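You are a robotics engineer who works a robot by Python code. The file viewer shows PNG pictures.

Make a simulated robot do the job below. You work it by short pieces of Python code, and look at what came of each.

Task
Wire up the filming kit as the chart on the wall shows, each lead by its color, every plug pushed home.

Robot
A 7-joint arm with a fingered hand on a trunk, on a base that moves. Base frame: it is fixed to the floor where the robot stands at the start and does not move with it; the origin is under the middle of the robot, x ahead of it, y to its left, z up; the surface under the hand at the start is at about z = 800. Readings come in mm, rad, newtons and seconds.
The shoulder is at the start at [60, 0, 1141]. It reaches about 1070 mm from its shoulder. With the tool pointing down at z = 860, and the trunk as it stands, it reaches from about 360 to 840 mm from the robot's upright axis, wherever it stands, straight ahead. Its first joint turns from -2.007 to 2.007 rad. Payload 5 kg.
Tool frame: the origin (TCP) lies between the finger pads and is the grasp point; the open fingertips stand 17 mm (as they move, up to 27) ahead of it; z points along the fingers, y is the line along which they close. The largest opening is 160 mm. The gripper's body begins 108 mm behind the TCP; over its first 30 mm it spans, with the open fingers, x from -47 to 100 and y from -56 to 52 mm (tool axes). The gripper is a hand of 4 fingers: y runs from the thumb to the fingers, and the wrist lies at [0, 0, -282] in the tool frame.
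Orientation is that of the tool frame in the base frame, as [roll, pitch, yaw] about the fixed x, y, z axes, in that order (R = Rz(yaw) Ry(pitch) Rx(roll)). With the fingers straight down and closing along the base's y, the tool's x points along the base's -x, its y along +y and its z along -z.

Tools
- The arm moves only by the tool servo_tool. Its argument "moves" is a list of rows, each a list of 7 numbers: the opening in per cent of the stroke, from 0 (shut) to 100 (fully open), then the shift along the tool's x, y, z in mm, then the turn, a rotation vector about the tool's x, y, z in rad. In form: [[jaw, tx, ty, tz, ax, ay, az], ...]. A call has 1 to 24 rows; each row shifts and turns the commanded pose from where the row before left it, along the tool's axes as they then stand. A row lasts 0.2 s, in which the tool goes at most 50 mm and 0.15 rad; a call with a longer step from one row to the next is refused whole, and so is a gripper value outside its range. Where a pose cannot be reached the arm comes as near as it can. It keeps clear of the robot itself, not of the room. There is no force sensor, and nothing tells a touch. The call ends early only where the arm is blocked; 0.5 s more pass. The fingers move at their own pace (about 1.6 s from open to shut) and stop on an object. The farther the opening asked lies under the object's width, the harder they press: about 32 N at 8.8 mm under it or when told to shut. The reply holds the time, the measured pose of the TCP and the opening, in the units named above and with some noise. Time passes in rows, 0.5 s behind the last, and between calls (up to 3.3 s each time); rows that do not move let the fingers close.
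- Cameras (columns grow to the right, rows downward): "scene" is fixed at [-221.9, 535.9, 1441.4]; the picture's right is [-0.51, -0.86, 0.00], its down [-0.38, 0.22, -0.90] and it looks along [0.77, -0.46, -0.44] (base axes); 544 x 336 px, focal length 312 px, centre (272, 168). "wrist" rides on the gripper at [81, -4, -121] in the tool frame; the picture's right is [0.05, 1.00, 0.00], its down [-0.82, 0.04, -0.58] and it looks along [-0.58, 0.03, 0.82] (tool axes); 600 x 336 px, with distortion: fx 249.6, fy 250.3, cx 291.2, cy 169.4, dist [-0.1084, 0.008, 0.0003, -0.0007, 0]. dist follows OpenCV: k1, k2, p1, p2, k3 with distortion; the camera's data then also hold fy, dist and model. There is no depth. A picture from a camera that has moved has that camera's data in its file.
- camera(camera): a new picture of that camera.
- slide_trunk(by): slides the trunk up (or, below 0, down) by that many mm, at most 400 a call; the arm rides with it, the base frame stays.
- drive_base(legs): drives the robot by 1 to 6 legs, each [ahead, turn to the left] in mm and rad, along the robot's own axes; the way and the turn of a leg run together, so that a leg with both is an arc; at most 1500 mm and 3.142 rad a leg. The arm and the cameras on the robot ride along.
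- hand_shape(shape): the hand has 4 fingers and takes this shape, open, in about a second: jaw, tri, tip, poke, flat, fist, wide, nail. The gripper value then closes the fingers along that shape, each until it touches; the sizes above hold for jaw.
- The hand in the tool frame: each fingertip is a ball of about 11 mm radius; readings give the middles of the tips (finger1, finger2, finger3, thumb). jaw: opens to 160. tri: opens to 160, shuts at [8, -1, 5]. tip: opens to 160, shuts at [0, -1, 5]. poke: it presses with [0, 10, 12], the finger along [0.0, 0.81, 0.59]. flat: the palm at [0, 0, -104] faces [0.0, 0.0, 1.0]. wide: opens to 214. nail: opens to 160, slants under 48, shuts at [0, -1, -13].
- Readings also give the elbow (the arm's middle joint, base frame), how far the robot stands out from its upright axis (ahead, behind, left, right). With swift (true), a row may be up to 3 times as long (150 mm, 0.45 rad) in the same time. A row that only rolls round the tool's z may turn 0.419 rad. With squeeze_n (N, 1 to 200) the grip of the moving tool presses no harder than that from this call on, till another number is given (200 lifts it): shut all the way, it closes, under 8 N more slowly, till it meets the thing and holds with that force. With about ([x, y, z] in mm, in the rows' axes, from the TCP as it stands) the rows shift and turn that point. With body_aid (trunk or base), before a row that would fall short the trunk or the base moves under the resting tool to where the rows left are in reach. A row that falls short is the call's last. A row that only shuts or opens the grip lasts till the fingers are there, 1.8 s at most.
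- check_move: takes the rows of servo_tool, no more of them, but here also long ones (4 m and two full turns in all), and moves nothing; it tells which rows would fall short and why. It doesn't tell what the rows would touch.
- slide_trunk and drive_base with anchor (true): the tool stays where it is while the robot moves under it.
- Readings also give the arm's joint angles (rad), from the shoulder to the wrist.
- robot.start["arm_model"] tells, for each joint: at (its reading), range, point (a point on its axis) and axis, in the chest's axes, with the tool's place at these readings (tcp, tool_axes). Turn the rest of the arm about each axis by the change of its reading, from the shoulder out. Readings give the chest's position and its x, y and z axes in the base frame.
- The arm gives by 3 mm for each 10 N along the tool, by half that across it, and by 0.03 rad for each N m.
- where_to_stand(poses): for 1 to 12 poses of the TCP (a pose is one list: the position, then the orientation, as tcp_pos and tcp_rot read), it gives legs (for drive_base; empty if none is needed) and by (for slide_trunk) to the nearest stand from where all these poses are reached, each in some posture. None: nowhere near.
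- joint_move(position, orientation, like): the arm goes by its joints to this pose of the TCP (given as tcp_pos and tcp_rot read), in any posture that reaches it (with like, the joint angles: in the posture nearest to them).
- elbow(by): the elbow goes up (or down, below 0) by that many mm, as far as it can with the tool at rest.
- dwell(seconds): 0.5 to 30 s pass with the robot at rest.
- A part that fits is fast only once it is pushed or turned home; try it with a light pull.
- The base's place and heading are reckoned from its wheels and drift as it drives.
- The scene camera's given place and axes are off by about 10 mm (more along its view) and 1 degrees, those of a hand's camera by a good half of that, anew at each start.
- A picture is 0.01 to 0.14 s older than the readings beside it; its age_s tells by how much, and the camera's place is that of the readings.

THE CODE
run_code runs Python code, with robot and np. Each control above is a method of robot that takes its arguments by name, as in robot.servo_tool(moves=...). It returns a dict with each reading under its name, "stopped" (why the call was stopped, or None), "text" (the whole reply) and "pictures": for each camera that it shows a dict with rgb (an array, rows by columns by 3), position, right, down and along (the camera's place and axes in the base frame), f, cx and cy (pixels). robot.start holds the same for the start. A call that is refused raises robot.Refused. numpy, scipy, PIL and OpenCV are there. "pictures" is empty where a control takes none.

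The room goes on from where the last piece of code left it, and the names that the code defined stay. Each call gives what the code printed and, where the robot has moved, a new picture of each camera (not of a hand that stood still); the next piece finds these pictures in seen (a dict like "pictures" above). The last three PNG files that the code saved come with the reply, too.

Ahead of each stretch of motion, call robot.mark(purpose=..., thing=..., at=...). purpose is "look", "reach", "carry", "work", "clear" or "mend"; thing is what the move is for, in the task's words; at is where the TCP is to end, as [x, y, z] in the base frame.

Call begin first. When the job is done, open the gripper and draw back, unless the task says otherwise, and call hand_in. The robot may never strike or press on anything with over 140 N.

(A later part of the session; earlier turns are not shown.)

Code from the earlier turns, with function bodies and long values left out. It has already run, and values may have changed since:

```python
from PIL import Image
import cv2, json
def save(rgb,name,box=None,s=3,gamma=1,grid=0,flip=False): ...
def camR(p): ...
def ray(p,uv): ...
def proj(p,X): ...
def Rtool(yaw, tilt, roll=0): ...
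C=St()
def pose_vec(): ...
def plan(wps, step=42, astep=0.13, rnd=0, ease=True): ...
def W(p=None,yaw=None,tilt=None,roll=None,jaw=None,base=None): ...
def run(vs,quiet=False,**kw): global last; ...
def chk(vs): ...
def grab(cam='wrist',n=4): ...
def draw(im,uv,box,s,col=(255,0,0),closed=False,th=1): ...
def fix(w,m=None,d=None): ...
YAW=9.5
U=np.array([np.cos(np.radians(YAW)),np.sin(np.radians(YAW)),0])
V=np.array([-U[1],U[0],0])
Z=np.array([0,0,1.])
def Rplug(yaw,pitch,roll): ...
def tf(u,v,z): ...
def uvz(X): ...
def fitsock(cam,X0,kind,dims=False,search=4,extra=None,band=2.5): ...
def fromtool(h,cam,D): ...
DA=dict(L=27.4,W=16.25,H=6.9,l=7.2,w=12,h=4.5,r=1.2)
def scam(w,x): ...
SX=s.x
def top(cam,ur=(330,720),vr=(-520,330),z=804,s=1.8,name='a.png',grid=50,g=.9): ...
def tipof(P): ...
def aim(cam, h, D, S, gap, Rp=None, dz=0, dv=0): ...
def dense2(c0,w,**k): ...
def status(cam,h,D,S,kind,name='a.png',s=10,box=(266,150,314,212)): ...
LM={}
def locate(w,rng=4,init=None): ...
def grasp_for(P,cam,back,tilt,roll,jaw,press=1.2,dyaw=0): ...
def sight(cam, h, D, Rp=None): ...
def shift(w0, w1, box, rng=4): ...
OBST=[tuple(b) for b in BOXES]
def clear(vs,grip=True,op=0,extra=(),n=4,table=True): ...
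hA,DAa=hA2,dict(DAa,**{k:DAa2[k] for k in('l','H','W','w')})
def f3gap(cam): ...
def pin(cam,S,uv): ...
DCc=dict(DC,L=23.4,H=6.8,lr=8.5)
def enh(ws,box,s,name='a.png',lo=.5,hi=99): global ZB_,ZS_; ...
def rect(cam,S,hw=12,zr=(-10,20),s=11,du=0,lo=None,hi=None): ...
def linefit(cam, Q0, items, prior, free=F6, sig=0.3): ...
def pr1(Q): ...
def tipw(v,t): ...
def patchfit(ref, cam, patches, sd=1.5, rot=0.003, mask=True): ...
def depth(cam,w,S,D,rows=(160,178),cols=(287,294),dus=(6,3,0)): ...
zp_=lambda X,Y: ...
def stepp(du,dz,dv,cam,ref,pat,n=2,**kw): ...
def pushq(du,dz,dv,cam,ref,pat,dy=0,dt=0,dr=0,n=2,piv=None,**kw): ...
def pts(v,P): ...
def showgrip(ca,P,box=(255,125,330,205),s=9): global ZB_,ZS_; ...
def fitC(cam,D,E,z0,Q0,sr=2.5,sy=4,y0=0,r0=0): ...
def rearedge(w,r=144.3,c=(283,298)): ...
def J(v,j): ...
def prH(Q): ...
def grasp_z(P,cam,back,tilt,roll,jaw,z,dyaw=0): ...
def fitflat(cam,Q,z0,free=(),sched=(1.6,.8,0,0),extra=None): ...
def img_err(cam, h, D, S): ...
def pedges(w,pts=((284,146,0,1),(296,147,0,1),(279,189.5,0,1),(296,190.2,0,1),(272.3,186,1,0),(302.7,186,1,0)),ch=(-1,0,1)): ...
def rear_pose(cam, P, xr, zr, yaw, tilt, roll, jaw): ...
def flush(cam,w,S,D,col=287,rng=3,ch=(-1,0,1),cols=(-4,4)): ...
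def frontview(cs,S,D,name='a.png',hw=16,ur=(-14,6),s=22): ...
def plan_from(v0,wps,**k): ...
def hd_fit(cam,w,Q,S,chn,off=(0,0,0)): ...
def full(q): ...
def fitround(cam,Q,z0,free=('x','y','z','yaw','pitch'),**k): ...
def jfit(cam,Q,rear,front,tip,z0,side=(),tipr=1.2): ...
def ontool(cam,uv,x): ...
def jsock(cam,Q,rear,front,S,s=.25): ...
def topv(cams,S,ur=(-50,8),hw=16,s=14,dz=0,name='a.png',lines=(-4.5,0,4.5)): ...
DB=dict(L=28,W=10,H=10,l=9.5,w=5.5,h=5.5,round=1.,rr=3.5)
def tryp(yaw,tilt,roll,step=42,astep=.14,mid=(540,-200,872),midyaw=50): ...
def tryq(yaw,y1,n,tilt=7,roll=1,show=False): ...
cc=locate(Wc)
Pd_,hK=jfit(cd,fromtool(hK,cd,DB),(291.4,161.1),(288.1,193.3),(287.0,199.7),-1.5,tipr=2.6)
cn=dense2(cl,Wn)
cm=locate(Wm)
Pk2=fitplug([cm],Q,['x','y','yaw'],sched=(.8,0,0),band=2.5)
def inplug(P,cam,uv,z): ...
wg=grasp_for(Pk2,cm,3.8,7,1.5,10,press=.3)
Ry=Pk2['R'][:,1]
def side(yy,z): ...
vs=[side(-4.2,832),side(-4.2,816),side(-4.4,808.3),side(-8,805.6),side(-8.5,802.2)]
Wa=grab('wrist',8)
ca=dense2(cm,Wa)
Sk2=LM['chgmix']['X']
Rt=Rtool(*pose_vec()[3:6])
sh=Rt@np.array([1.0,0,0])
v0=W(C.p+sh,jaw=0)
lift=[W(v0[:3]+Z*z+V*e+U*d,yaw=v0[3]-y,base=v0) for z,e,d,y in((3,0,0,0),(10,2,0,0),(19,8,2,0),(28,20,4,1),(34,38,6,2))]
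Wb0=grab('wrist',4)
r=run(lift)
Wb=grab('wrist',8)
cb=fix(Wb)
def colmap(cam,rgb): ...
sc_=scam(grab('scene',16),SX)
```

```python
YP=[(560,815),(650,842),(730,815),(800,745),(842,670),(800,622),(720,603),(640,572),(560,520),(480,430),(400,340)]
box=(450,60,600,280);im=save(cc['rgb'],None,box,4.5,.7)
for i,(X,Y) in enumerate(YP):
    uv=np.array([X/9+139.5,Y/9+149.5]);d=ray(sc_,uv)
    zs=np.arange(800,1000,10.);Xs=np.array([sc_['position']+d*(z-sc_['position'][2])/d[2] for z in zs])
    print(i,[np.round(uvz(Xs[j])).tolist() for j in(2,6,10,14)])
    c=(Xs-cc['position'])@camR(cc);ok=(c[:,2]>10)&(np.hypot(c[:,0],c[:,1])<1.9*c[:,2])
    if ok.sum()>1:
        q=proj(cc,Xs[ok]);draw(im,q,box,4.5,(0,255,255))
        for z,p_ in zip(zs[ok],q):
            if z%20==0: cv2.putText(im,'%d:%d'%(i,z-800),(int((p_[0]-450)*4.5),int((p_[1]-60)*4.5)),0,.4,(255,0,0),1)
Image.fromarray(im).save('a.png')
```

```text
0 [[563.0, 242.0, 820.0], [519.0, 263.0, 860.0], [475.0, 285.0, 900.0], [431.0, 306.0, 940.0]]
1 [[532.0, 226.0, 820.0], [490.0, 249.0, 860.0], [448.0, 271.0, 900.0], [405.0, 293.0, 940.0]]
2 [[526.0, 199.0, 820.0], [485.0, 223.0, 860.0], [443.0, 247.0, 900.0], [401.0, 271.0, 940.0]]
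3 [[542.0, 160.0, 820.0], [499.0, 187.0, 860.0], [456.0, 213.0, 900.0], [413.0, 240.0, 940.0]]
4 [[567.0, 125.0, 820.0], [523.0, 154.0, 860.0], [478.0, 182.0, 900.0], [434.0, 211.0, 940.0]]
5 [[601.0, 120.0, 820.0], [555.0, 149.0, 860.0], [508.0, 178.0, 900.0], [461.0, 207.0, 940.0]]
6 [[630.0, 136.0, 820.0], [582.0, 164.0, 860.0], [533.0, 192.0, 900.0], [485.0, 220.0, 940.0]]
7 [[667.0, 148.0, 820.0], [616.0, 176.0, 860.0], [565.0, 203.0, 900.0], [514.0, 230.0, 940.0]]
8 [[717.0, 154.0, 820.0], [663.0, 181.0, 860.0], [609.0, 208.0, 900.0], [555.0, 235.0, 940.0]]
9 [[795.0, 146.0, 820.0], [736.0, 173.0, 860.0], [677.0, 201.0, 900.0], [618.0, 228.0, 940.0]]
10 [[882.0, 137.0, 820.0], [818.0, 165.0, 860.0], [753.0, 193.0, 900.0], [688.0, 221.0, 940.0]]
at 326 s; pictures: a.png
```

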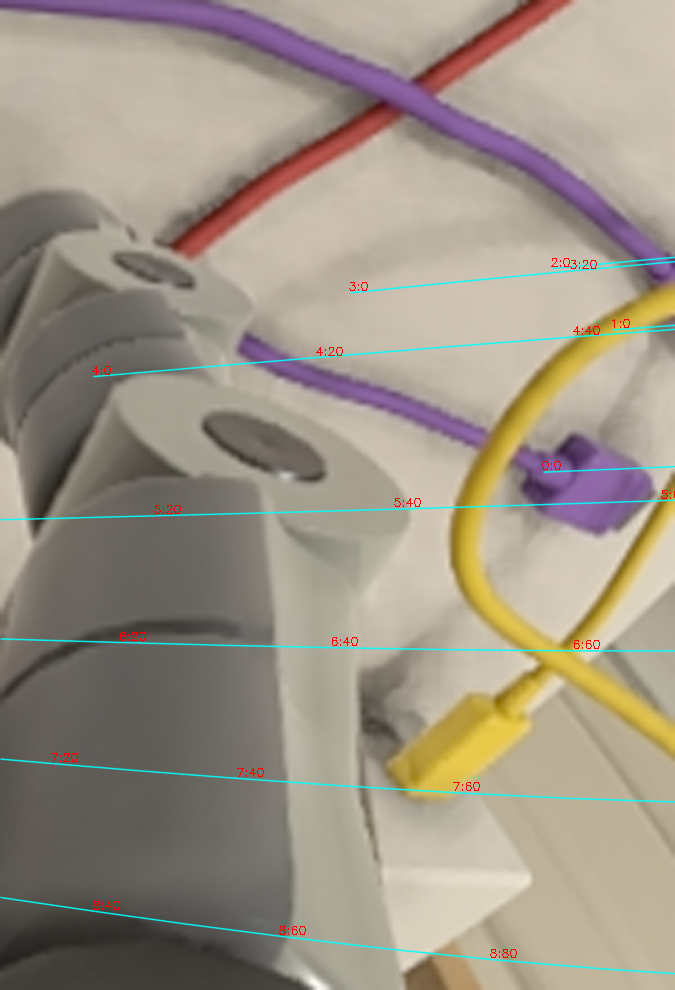

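```python
Pb,hK=jfit(cb,fromtool(hK,cb,DB),(291.7,163.0),(289.3,195.4),(288.4,201.3),-1.5,tipr=2.6)
print(uvz(Sk2))
pre=W(tf(602,uvz(Sk2)[1]-3.8,830),YAW+7,7,0,0)
path=plan([W(tf(545,-150,853),30,7,2,0),W(tf(575,-25,848),18,7,1,0),W(tf(598,45,838),YAW+7,7,0,0),pre],rnd=40,astep=.12,step=32)
print(len(path));clear(path);r=chk(path);assert 'every row' in r['text']
r=run(path);print(r['fingertips'],r['joint angles'])
Wc=grab('wrist',8);cc=locate(Wc);print(cc['n'],cc['sd'],uvz(cc['d'][3:]))
img_err(cc,hK,DB,Sk2);status(cc,hK,DB,Sk2,'B',box=(260,135,320,225),s=9);
```

```text
front [-26.33  -0.5    2.44] tip [-35.73  -0.43   3.76] rel yaw 0.4 pitch -7.9 roll 0.1
[ 0.3 -1.3  0.9 -0.3 -0.1  0.4 -0. ] {'x': 0.2, 'y': 0.22, 'z': 0.28, 'yaw': 0.37, 'pitch': 0.45}
[656.15 104.59 823.81]
14
clearance: [(9.8, 'f1', 'box9', 'row', 13.0), (17.1, 'f3', 'box9', 'row', 13.0), (24.1, 'f3', 'box1', 'row', 13.0)]
every row is in reach
fingertips at the last pose, as now bent (base frame): [[521.0, 285.0, 824.0], [573.0, 210.0, 842.0], [579.0, 302.0, 830.0], [580.0, 185.0, 844.0]]
t 329.1 tcp [576.4, 199.0, 830.1] err [-0.71  0.24  0.1 ] roterr(mrad) [6. 2. 0.] w 1.1 stop None
[[29.7, 95.1, 3.4], [0.6, 11.7, -10.8], [-30.0, 95.1, 4.2], [-0.3, -14.9, -12.8]] [0.428, 1.054, 1.065, 1.894, -1.56, 1.058, -0.873]
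1 [0.84 0.78 0.53] [-1.04 -1.35 -0.12]
gap 19.5  sight error v 1.83 z -10.08 slope [ 0.16 -0.89]
tip - socket (u,v,z) [-19.53  -1.35   7.27] yaw 7.4 pitch -1.0 roll 0.3
at 329 s; pictures: scene, wrist, a.png
```

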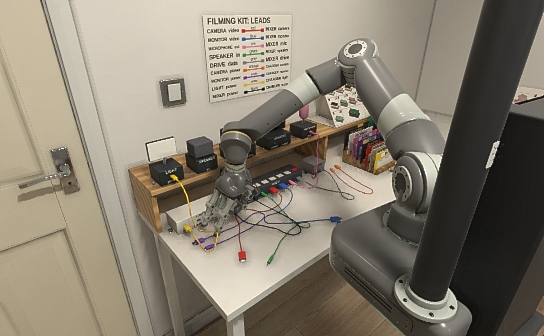

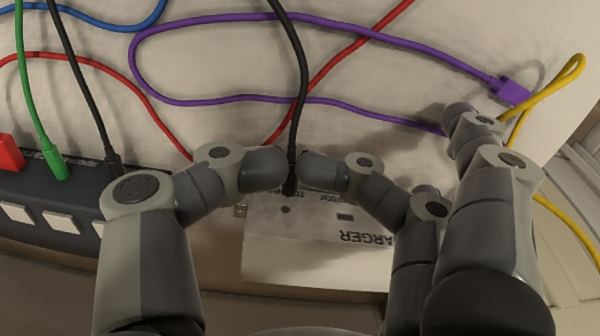

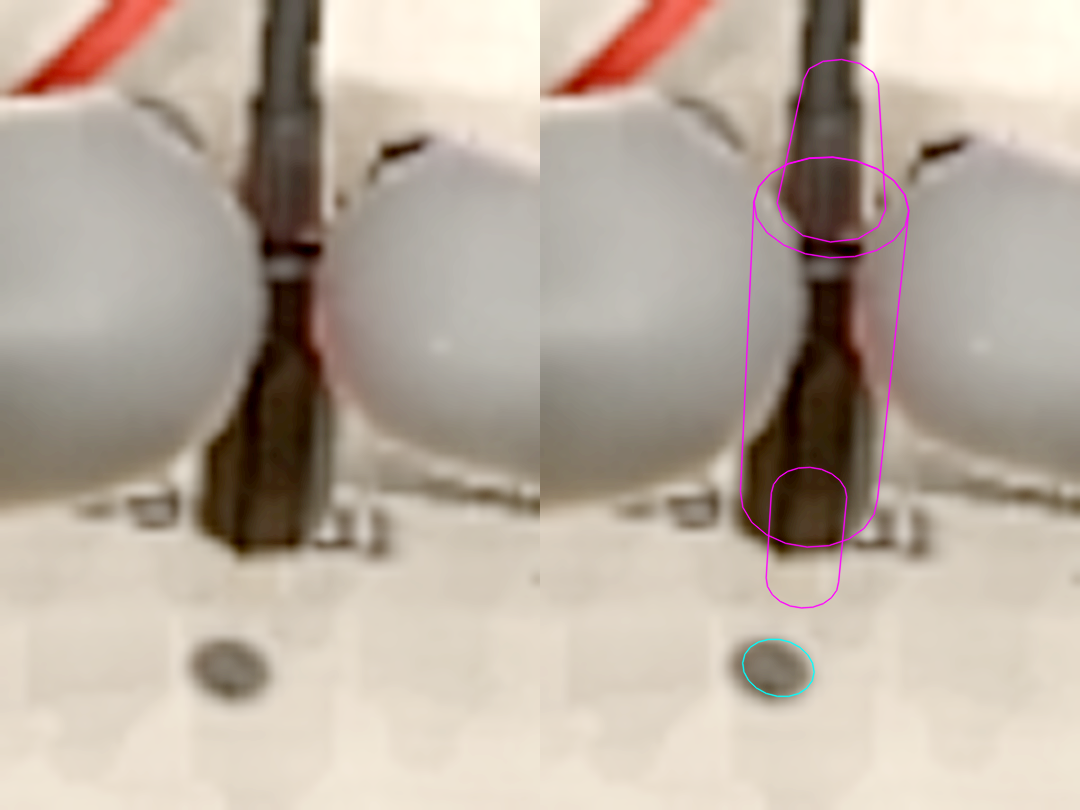

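```python
enh([Wb0,Wb,Wc],(274,145,306,210),13,name='b.png')
for z0 in(-1.5,):
    Pc_,hK=jfit(cc,fromtool(hK,cc,DB),(291.5,165.3),(288.7,195.7),(287.8,201.6),z0,tipr=2.6)
fs=fitsock(cc,Sk2,'B');print(fs['x'],fs['r2'],fs['uv'],proj(cc,Sk2))
fs2=fitsock(cc,LM['chgmon']['X'],'A');print(fs2['x'],fs2['r2'],fs2['uv'],uvz(LM['chgmon']['X']))
print(np.round(Wc['rgb'][158:170,290:293].mean((1,2))),np.round(Wc['rgb'][192:205,286:290].mean((1,2))))
```

```text
front [-27.79  -0.76   3.66] tip [-37.15  -0.78   5.28] rel yaw -0.1 pitch -9.8 roll -0.0
[ 0.1 -0.3  0.2 -0.1 -0.   0.1 -0. ] {'x': 0.27, 'y': 0.15, 'z': 0.29, 'yaw': 0.37, 'pitch': 0.44}
[-0.71  0.39] 0.9820490213608495 [285.06 208.96] [286.   208.67]
[-3.21  0.31] 0.9796095555650737 [345.01 216.82] [655.7 154.4 824.5]
[19. 19. 19. 16. 11. 17. 31. 27. 13. 12. 12. 12.] [16. 17. 16. 15. 32. 60. 82. 80. 80. 80. 83. 87. 89.]
at 329 s; pictures: b.png
```

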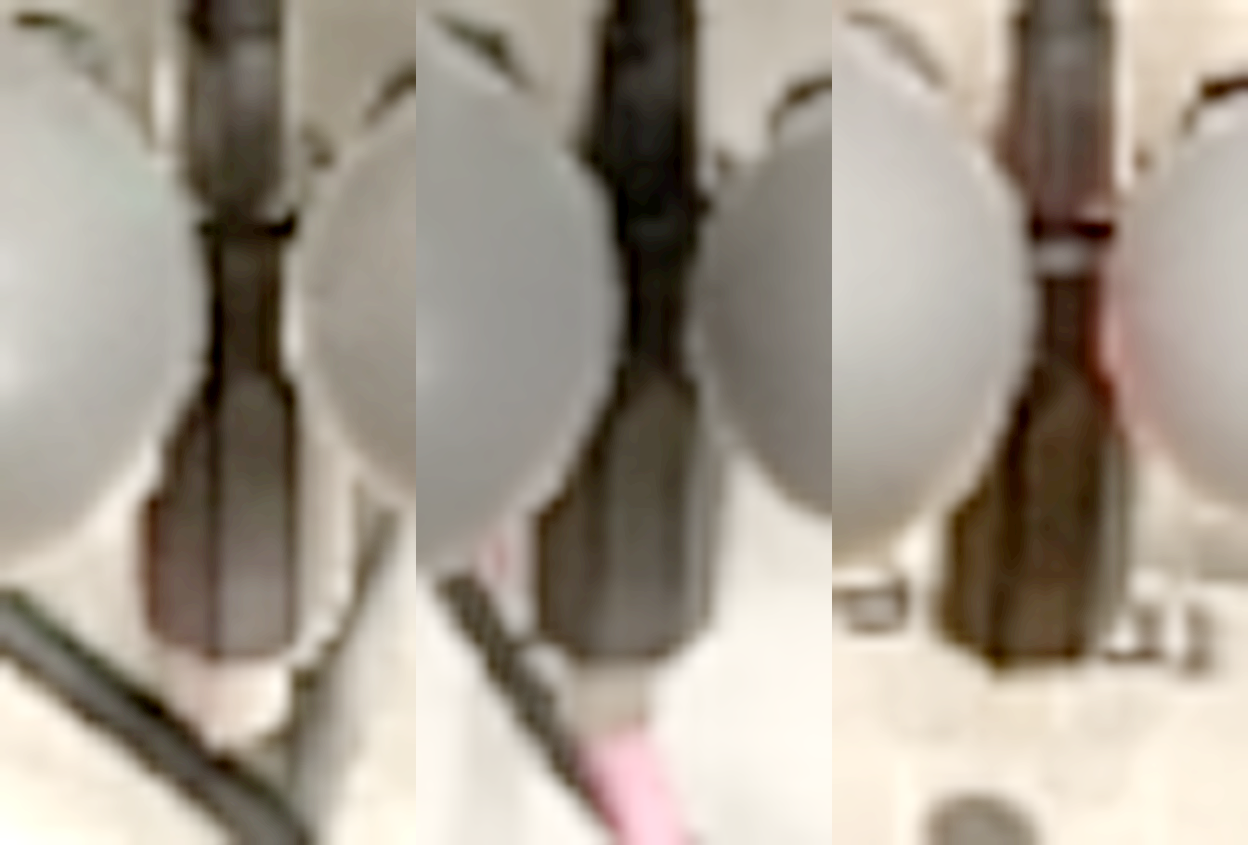

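```python
Pc_,hK=jfit(cc,fromtool(hK,cc,DB),(291.5,165.3),(288.7,196.1),(287.8,202.0),-1.5,tipr=2.6)
ccp=pin(cc,Sk2,fs['uv']);f2_=fitsock(ccp,LM['chgmon']['X'],'A');Smon=f2_['X'];print(uvz(Smon))
RpK=Rplug(YAW,0,27)
a=aim(ccp,hK,DB,Sk2,0,RpK);sd=uvz(sight(ccp,hK,DB,RpK));print(a,uvz(a[:3]),sd/sd[0])
g=W(a[:3]-U*5.5-(V*sd[1]+Z*sd[2])/sd[0]*3,base=a)
full_=W(a[:3]+U*10,base=a);clear([a,full_],n=6);print('f3',pts(full_,(-30,95,4.5)),'thk',pts(full_,(0,-37.6,-19)),'thPIP',pts(full_,(0,-66,-54)))
TIP=hK[0]+hK[1][:,0]*DB['l']
v0=pose_vec();t0=tipw(v0,TIP);t1=tipw(g,TIP);vs=[]
for s in(.15,.42,.7,.92,1):
    v=v0+(g-v0)*s;v[:3]=t0+(t1-t0)*s**1.3-Rtool(*v[3:6])@TIP;vs.append(v)
clear([v0]+vs);r=chk(vs+[full_]);assert 'every row' in r['text']
r=run(vs,squeeze_n=200);print(r['fingertips'])
Wd=grab('wrist',8);cd=dense2(ccp,Wd);print(cd['q'],cd['dev'])
img_err(cd,hK,DB,Sk2)
status(cd,hK,DB,Sk2,'B',box=(266,140,314,220),s=11);print(f3gap(cd))
```

```text
front [-27.87  -0.75   3.38] tip [-37.24  -0.77   4.91] rel yaw -0.1 pitch -9.3 roll -0.0
[ 0.1 -0.5  0.4 -0.1 -0.   0.1 -0. ] {'x': 0.27, 'y': 0.15, 'z': 0.29, 'yaw': 0.37, 'pitch': 0.44}
pin [-0.25  0.68 -0.18]
[655.7  151.98 824.43]
[593.85 207.41 822.78   9.69   9.45  26.67   0.  ] [619.94 106.55 822.78] [ 1.    0.39 -0.7 ]
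clearance: [(6.2, 'f3', 'box1', 'row', 1.0), (9.2, 'thk1', 'box9', 'row', 1.0), (12.4, 'th', 'box9', 'row', 1.0), (15.0, 'th', 'box1', 'row', 1.0), (16.6, 'f2', 'box1', 'row', 1.0), (17.3, 'f2k1', 'box1', 'row', 1.0)]
f3 [660.  191.3 865.9] thk [627.   64.5 822.7] thPIP [621.3  23.6 840.8]
clearance: [(9.5, 'f3', 'box1', 'row', 3.3), (9.8, 'f1', 'box9', 'row', 0.0), (11.3, 'thk1', 'box9', 'row', 5.0), (14.5, 'th', 'box9', 'row', 5.0)]
every row is in reach
fingertips at the last pose, as now bent (base frame): [[560.0, 292.0, 858.0], [601.0, 214.0, 838.0], [620.0, 298.0, 867.0], [605.0, 190.0, 828.0]]
t 330.4 tcp [588.2, 206.5, 827.1] err [-0.42  1.16  2.21] roterr(mrad) [ 4. -1.  1.] w 0.2 stop None
[[29.7, 95.1, 3.4], [0.6, 11.7, -10.8], [-30.0, 95.1, 4.2], [-0.3, -14.9, -12.8]]
0.9480330944061279 [0.51 0.54 2.45]
gap 5.1  sight error v 1.35 z 0.59 slope [ 0.39 -0.7 ]
tip - socket (u,v,z) [-5.09 -0.63  4.18] yaw -0.2 pitch -0.0 roll 26.8
(array([643.9, 189.8, 870.8]), np.float64(1.0))
at 330 s; pictures: scene, wrist, a.png
```

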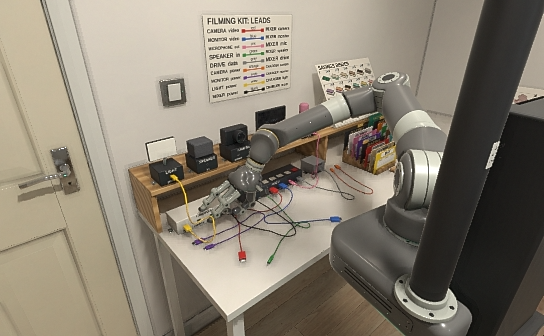

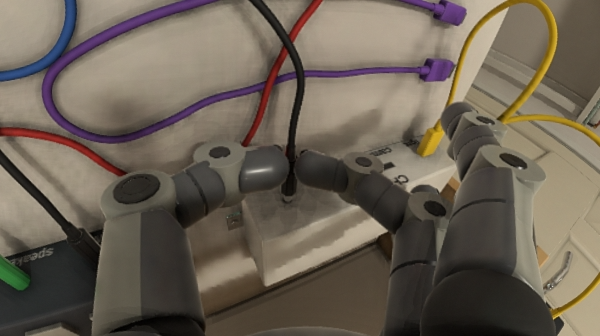

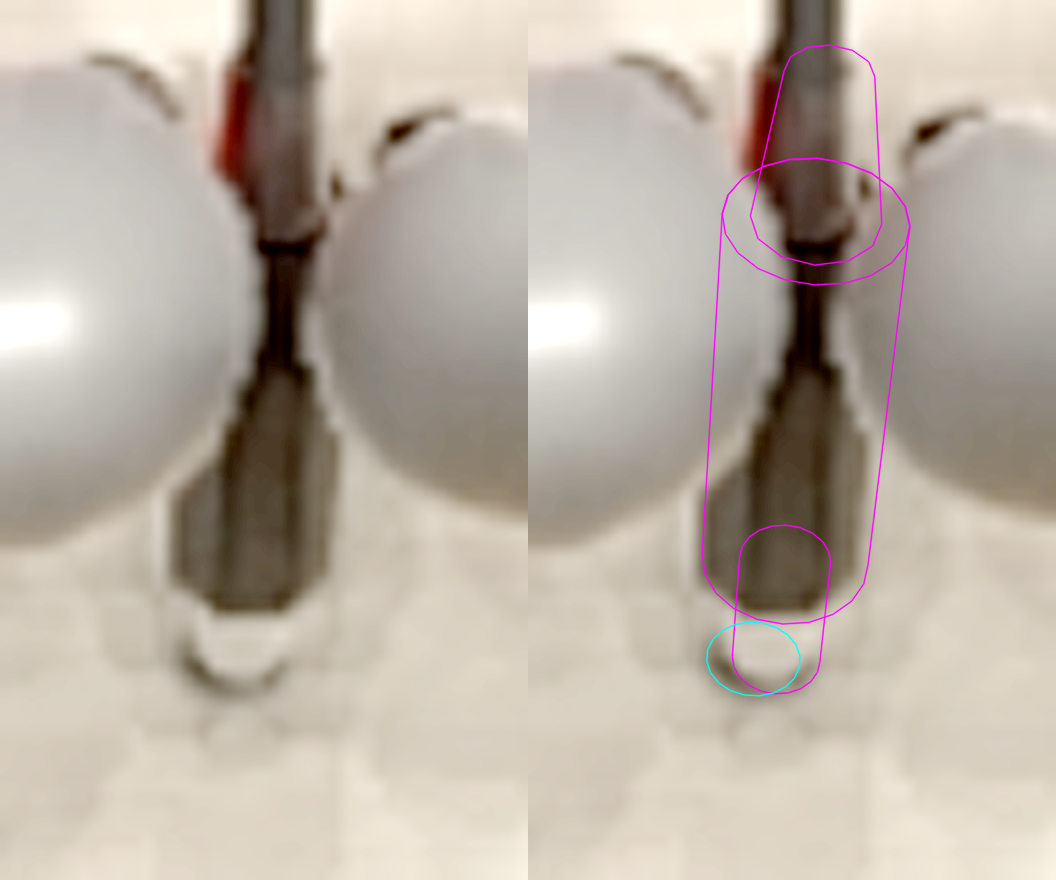

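```python
Pd_,hK=jfit(cd,fromtool(hK,cd,DB),(291.0,164.2),(288.3,195.2),(287.5,201.4),-1.5,tipr=2.6)
cdp=pin(cd,Sk2,(286.5,199.5))
img_err(cdp,hK,DB,Sk2);P_,_=status(cdp,hK,DB,Sk2,'B',name=None);e=uvz(tipof(P_)-Sk2)
TIP=hK[0]+hK[1][:,0]*DB['l']
robot.mark(purpose='work',thing='push black barrel plug into CHARGER mixer',at=list(np.round(Sk2-U*27)))
We,ce=pushq(-e[0]+.6,-e[2],-e[1],cdp,None,None)
img_err(ce,hK,DB,Sk2);status(ce,hK,DB,Sk2,'B',box=(266,140,314,220),s=11);
```

```text
front [-27.05  -1.04   3.17] tip [-36.43  -1.04   4.67] rel yaw -0.0 pitch -9.1 roll -0.0
[ 0.  -0.1  0.1 -0.  -0.   0.  -0. ] {'x': 0.26, 'y': 0.2, 'z': 0.25, 'yaw': 0.39, 'pitch': 0.42}
pin [-0.03 -0.3  -0.21]
gap 6.0  sight error v 1.11 z -0.30 slope [ 0.39 -0.71]
tip - socket (u,v,z) [-5.97 -1.21  3.93] yaw -0.1 pitch 0.2 roll 26.8
q 0.61 dev [ 0.05 -0.7  -1.45] drot [-0.97  1.8  -0.66] w 0.2 [[29.7, 95.1, 3.4], [0.6, 11.7, -10.8], [-30.0, 95.1, 4.2], [-0.3, -14.9, -12.8]]
pivot moved [ 6.63  0.49 -5.45] f3 (array([650.6, 190. , 865.1]), np.float64(-5.7)) off [-0.9  -1.16  0.72] rep [1.8 0.2 1.1]
gap -0.7  sight error v -0.98 z -1.05 slope [ 0.39 -0.71]
tip - socket (u,v,z) [ 0.65 -0.72 -1.51] yaw -0.2 pitch 0.1 roll 26.7
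at 331 s; pictures: scene, wrist, a.png
```

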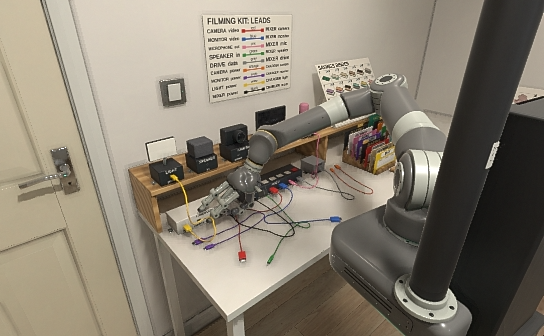

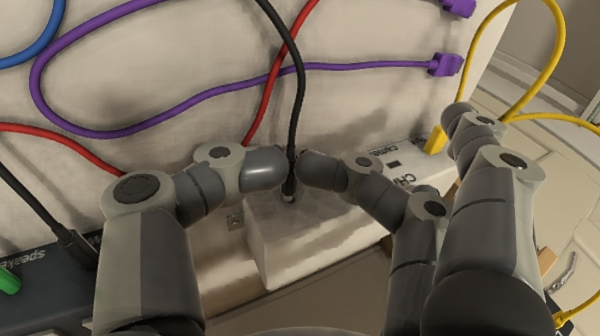

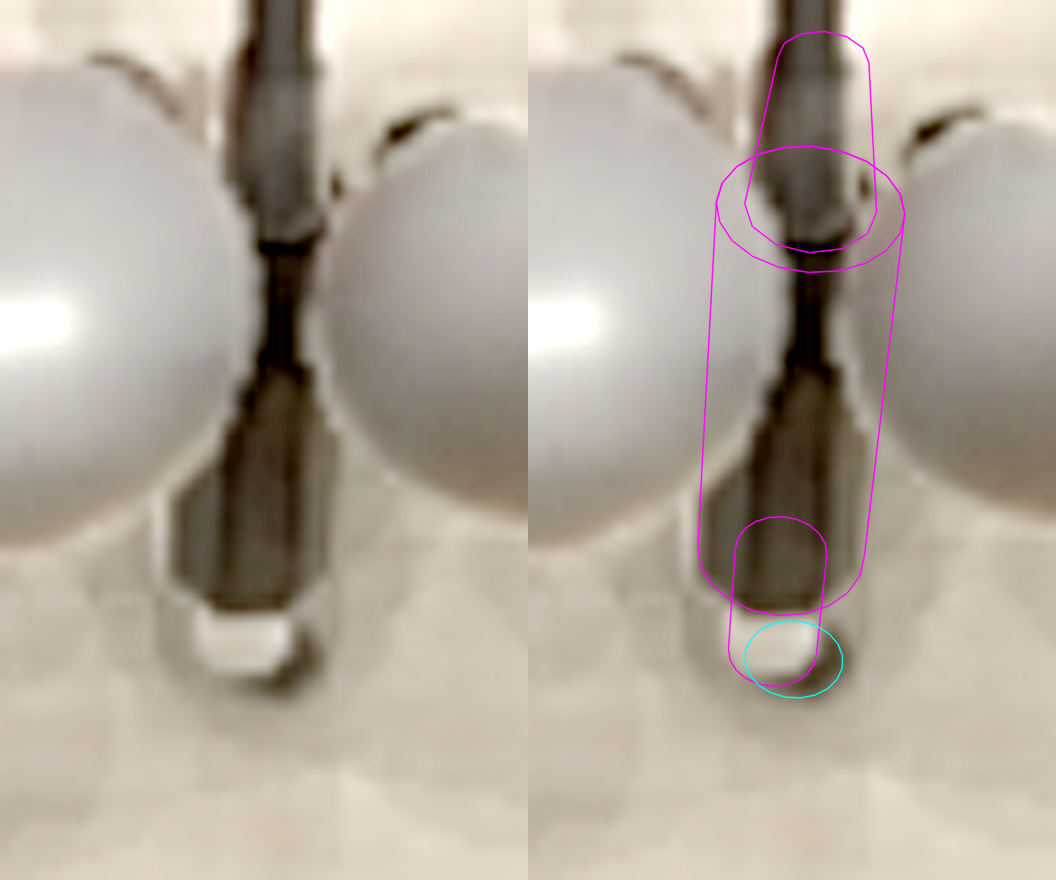

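```python
Wf,cf=pushq(.9,.5,1.35,ce,None,None,n=1)
img_err(cf,hK,DB,Sk2);status(cf,hK,DB,Sk2,'B',box=(266,140,314,220),s=11);
```

```text
q 0.40 dev [-0.7  -0.11 -0.04] drot [0.45 0.26 1.03] w 0.2 [[29.7, 95.1, 3.4], [0.6, 11.7, -10.8], [-30.0, 95.1, 4.2], [-1.4, -14.8, -12.2]]
pivot moved [0.21 1.28 0.45] f3 (array([650.7, 191.2, 865.6]), np.float64(-5.8)) off [-1.59 -1.27  0.69] rep [ 0.1 -0.   0.7]
gap -0.9  sight error v 0.22 z -0.45 slope [ 0.39 -0.71]
tip - socket (u,v,z) [ 0.86  0.56 -1.06] yaw -0.1 pitch 0.1 roll 26.8
at 332 s; pictures: scene, wrist, a.png
```

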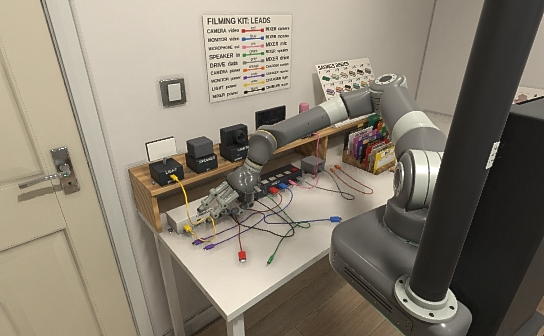

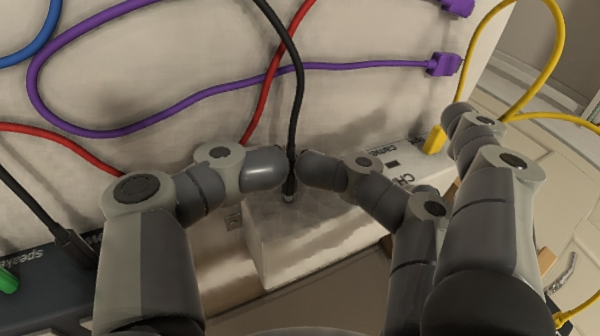

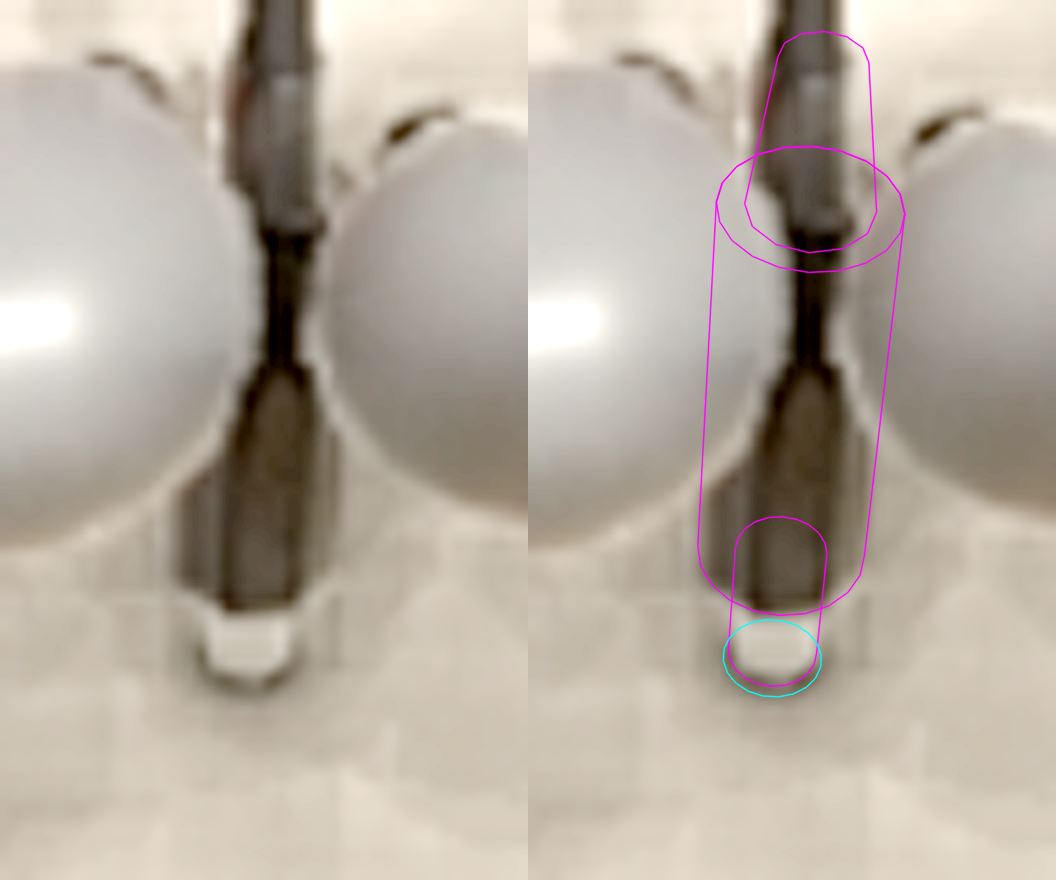

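```python
Wg,cg=pushq(2.2,.6,-.1,cf,None,None,n=2)
img_err(cg,hK,DB,Sk2);status(cg,hK,DB,Sk2,'B',box=(266,140,314,220),s=11);
```

```text
q 0.39 dev [-0.59  0.7  -0.27] drot [0.33 0.53 0.13] w 0.2 [[29.7, 95.1, 3.4], [-0.5, 10.5, -12.0], [-30.0, 95.1, 4.2], [-1.4, -14.8, -12.2]]
pivot moved [1.62 0.61 0.31] f3 (array([652.3, 191.8, 865.9]), np.float64(-7.4)) off [-2.18 -0.56  0.41] rep [-1.2  0.9  0.9]
gap -2.5  sight error v 0.20 z 1.01 slope [ 0.39 -0.71]
tip - socket (u,v,z) [ 2.48  1.16 -0.75] yaw -0.1 pitch 0.0 roll 26.8
at 333 s; pictures: scene, wrist, a.png
```

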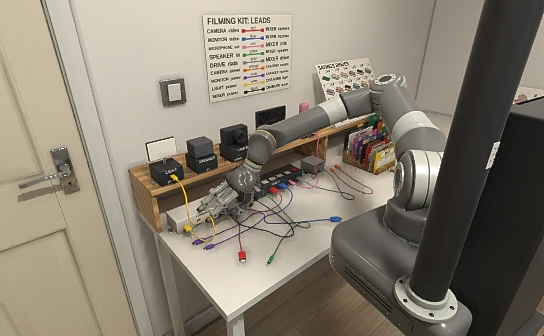

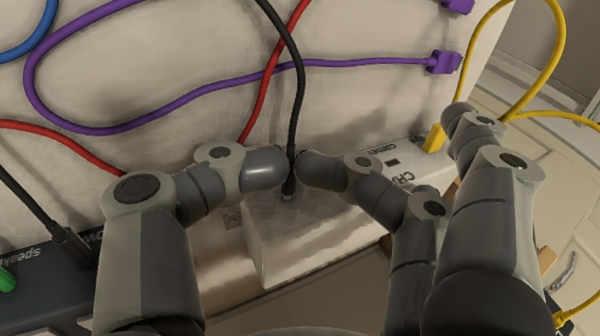

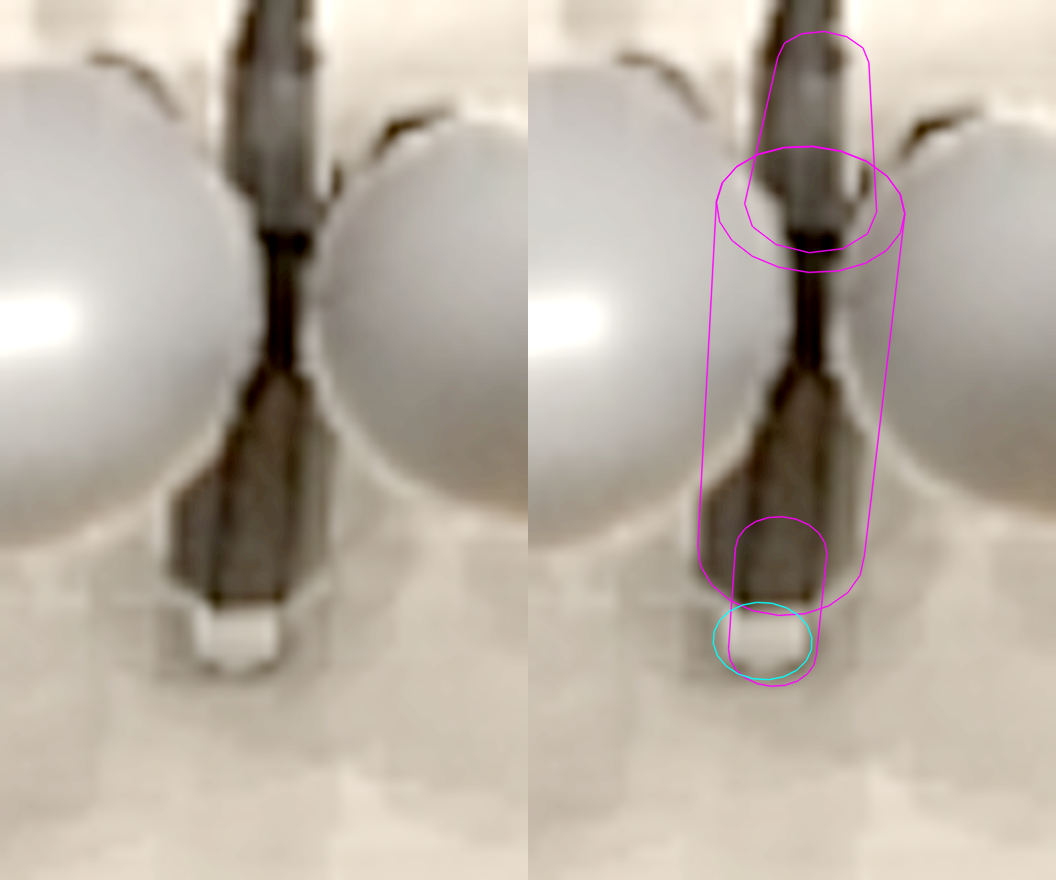

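```python
Wh,ch=pushq(12,.3,.4,cg,None,None,n=4)
img_err(ch,hK,DB,Sk2);status(ch,hK,DB,Sk2,'B',box=(266,140,314,220),s=11);
```

```text
q 0.51 dev [-5.02 -0.26  0.26] drot [-1.54  6.81 -1.5 ] w 0.2 [[29.7, 95.1, 3.4], [-0.5, 10.5, -12.0], [-30.0, 95.1, 4.2], [-1.4, -14.8, -12.2]]
pivot moved [6.98 0.09 0.32] f3 (array([659.7, 192. , 866.1]), np.float64(-14.8)) off [-7.2  -0.82  0.68] rep [-6.4  0.   0.7]
gap -9.5  sight error v -2.43 z 6.40 slope [ 0.39 -0.72]
tip - socket (u,v,z) [ 9.46  1.25 -0.44] yaw -0.2 pitch -0.4 roll 26.7
at 334 s; pictures: scene, wrist, a.png
```

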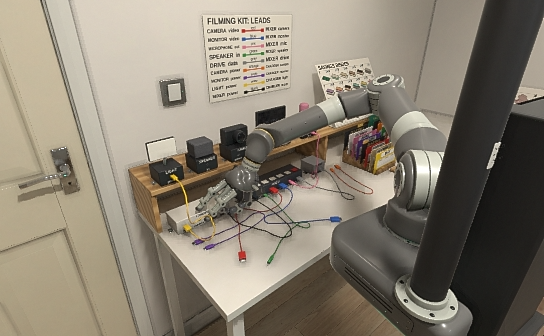

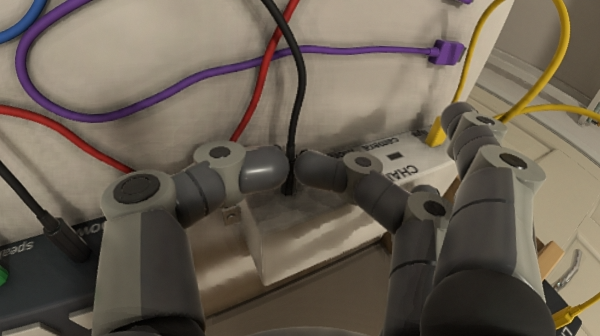

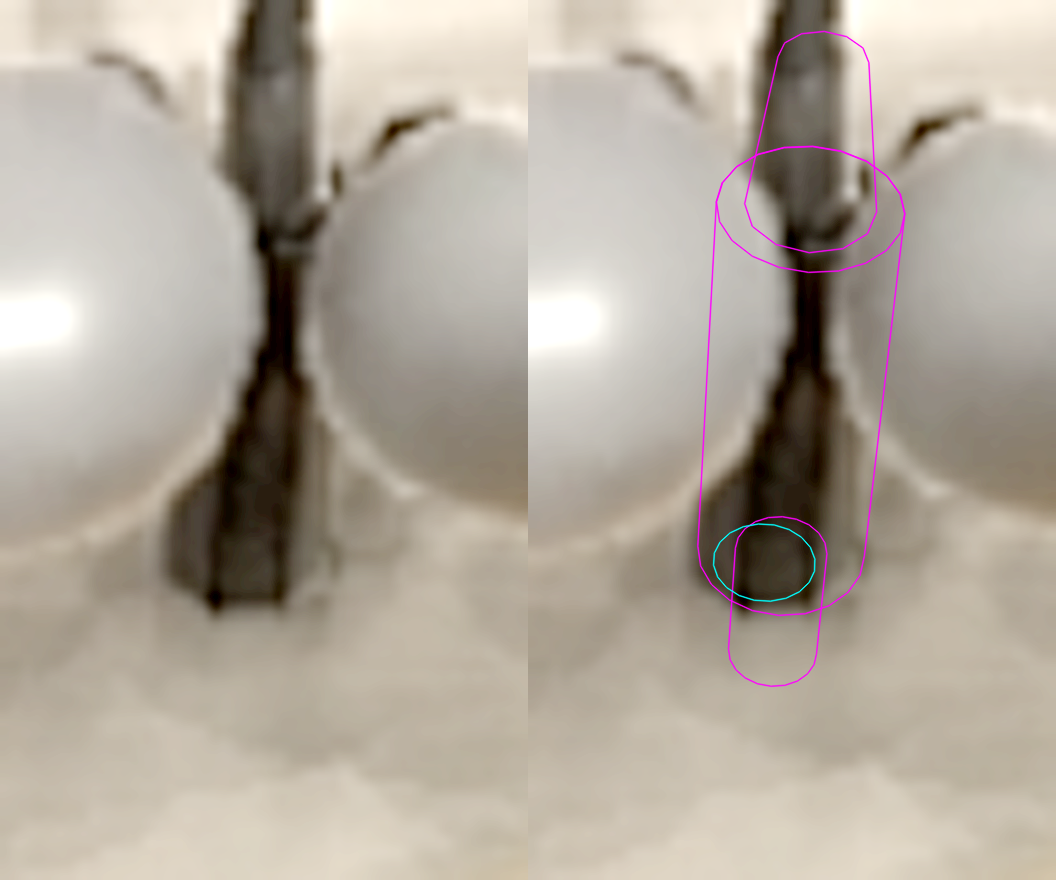

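```python
Wi,ci=pushq(2.5,0,0,ch,None,None,n=1)
img_err(ci,hK,DB,Sk2);print(shift(Wh,Wi,(284,140,298,166)),shift(Wh,Wi,(280,186,296,198)))
enh([Wh,Wi],(266,140,314,220),11)
```

```text
q 0.23 dev [-2.42  0.06  0.03] drot [ 0.14  1.4  -0.44] w 0.2 [[29.7, 95.1, 3.4], [-0.5, 10.5, -12.0], [-30.0, 95.1, 4.2], [-1.4, -14.8, -12.2]]
pivot moved [ 0.08  0.04 -0.03] f3 (array([659.9, 192. , 866.1]), np.float64(-15.0)) off [-9.62 -0.76  0.7 ] rep [-8.8  0.1  0.7]
gap -9.5  sight error v -2.42 z 6.45 slope [ 0.39 -0.72]
(array([ 0.03, -0.03]), np.float32(0.998)) (array([-0.02,  0.02]), np.float32(0.999))
at 334 s; pictures: scene, wrist, a.png
```

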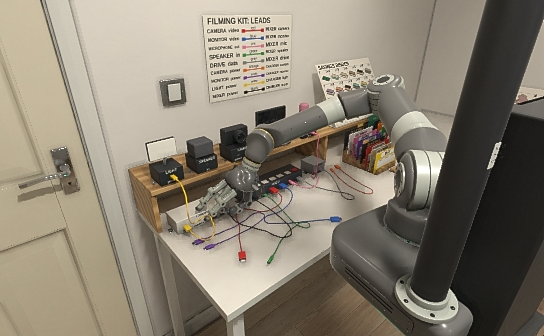

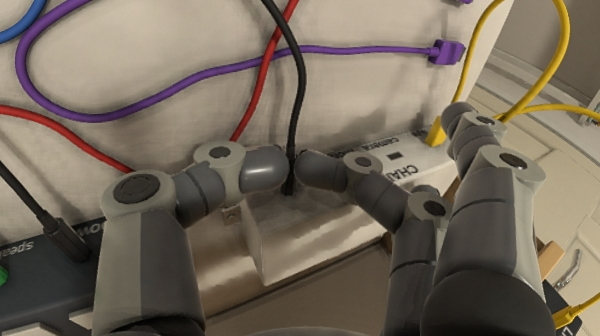

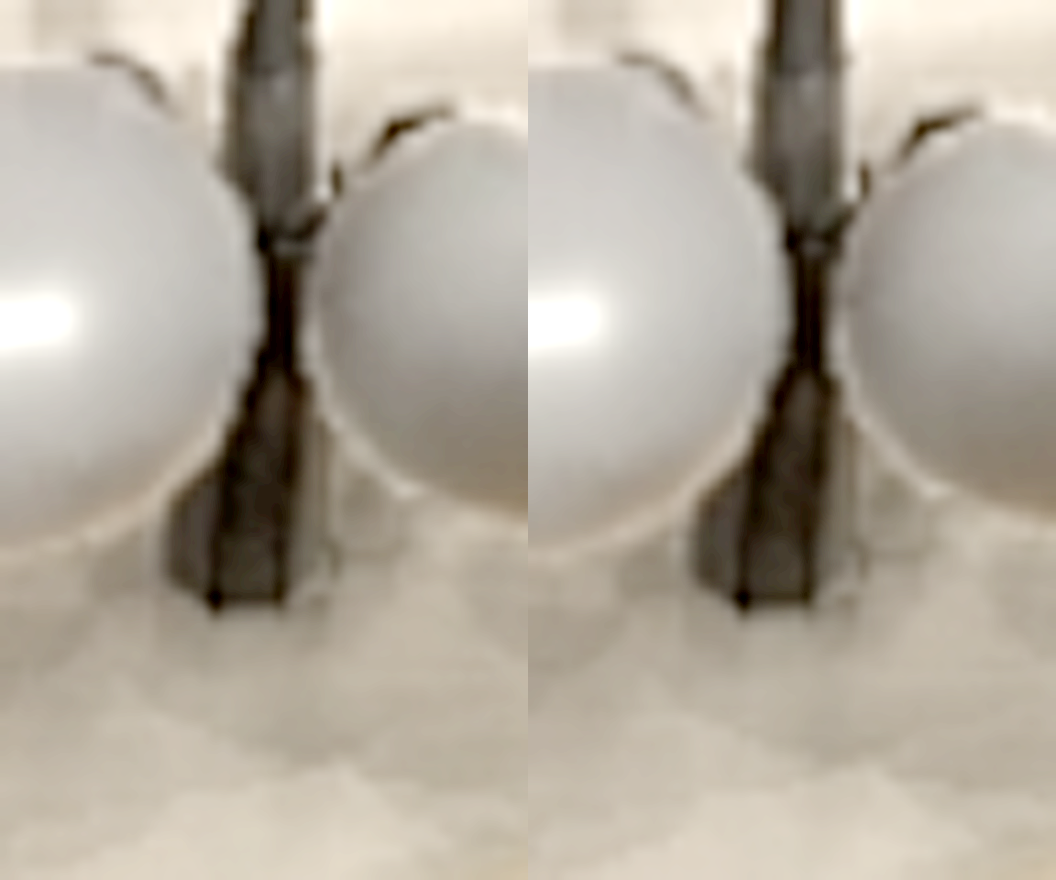

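```python
Wj,cj=pushq(-11.5,0,-.3,ci,None,None,n=2)
print(shift(Wh,Wj,(284,140,298,166)),shift(Wh,Wj,(280,186,296,198)))
OBST.append((618,656,99.6,109.6,819,828.8))
top(cdp,ur=(490,680),vr=(60,320),s=4.5,name='b.png',grid=20)
sc_=scam(grab('scene',16),SX)
top(sc_,ur=(400,680),vr=(0,330),s=3.5,name='t.png',grid=20);
print(DA,DAa,DCc)
```

```text
q 0.31 dev [11.33 -0.14  0.07] drot [  0.54 -11.78   0.59] w 0.2 [[29.7, 95.1, 3.4], [-0.5, 10.5, -12.0], [-30.0, 95.1, 4.2], [-1.4, -14.8, -12.2]]
pivot moved [-0.17 -0.42  0.5 ] f3 (array([659.2, 191.6, 866.6]), np.float64(-14.3)) off [ 1.71 -0.9   0.78] rep [ 2.4 -0.1  0.8]
(array([-0.03, -0.16]), np.float32(0.995)) (array([ 0.59, -0.27]), np.float32(0.979))
{'L': 27.4, 'W': 16.25, 'H': 6.9, 'l': 7.2, 'w': 12, 'h': 4.5, 'r': 1.2} {'L': 27.3, 'W': np.float64(16.37938615501077), 'H': np.float64(6.810894032901535), 'l': np.float64(7.802863054967304), 'w': np.float64(12.028340965052745), 'h': 4.5, 'r': 1.2} {'L': 23.4, 'W': 12.2, 'H': 6.8, 'l': 6.2, 'w': 8.4, 'h': 2.5, 'r': 1.2, 'lr': 8.5}
at 335 s; pictures: scene, wrist, b.png, t.png
```

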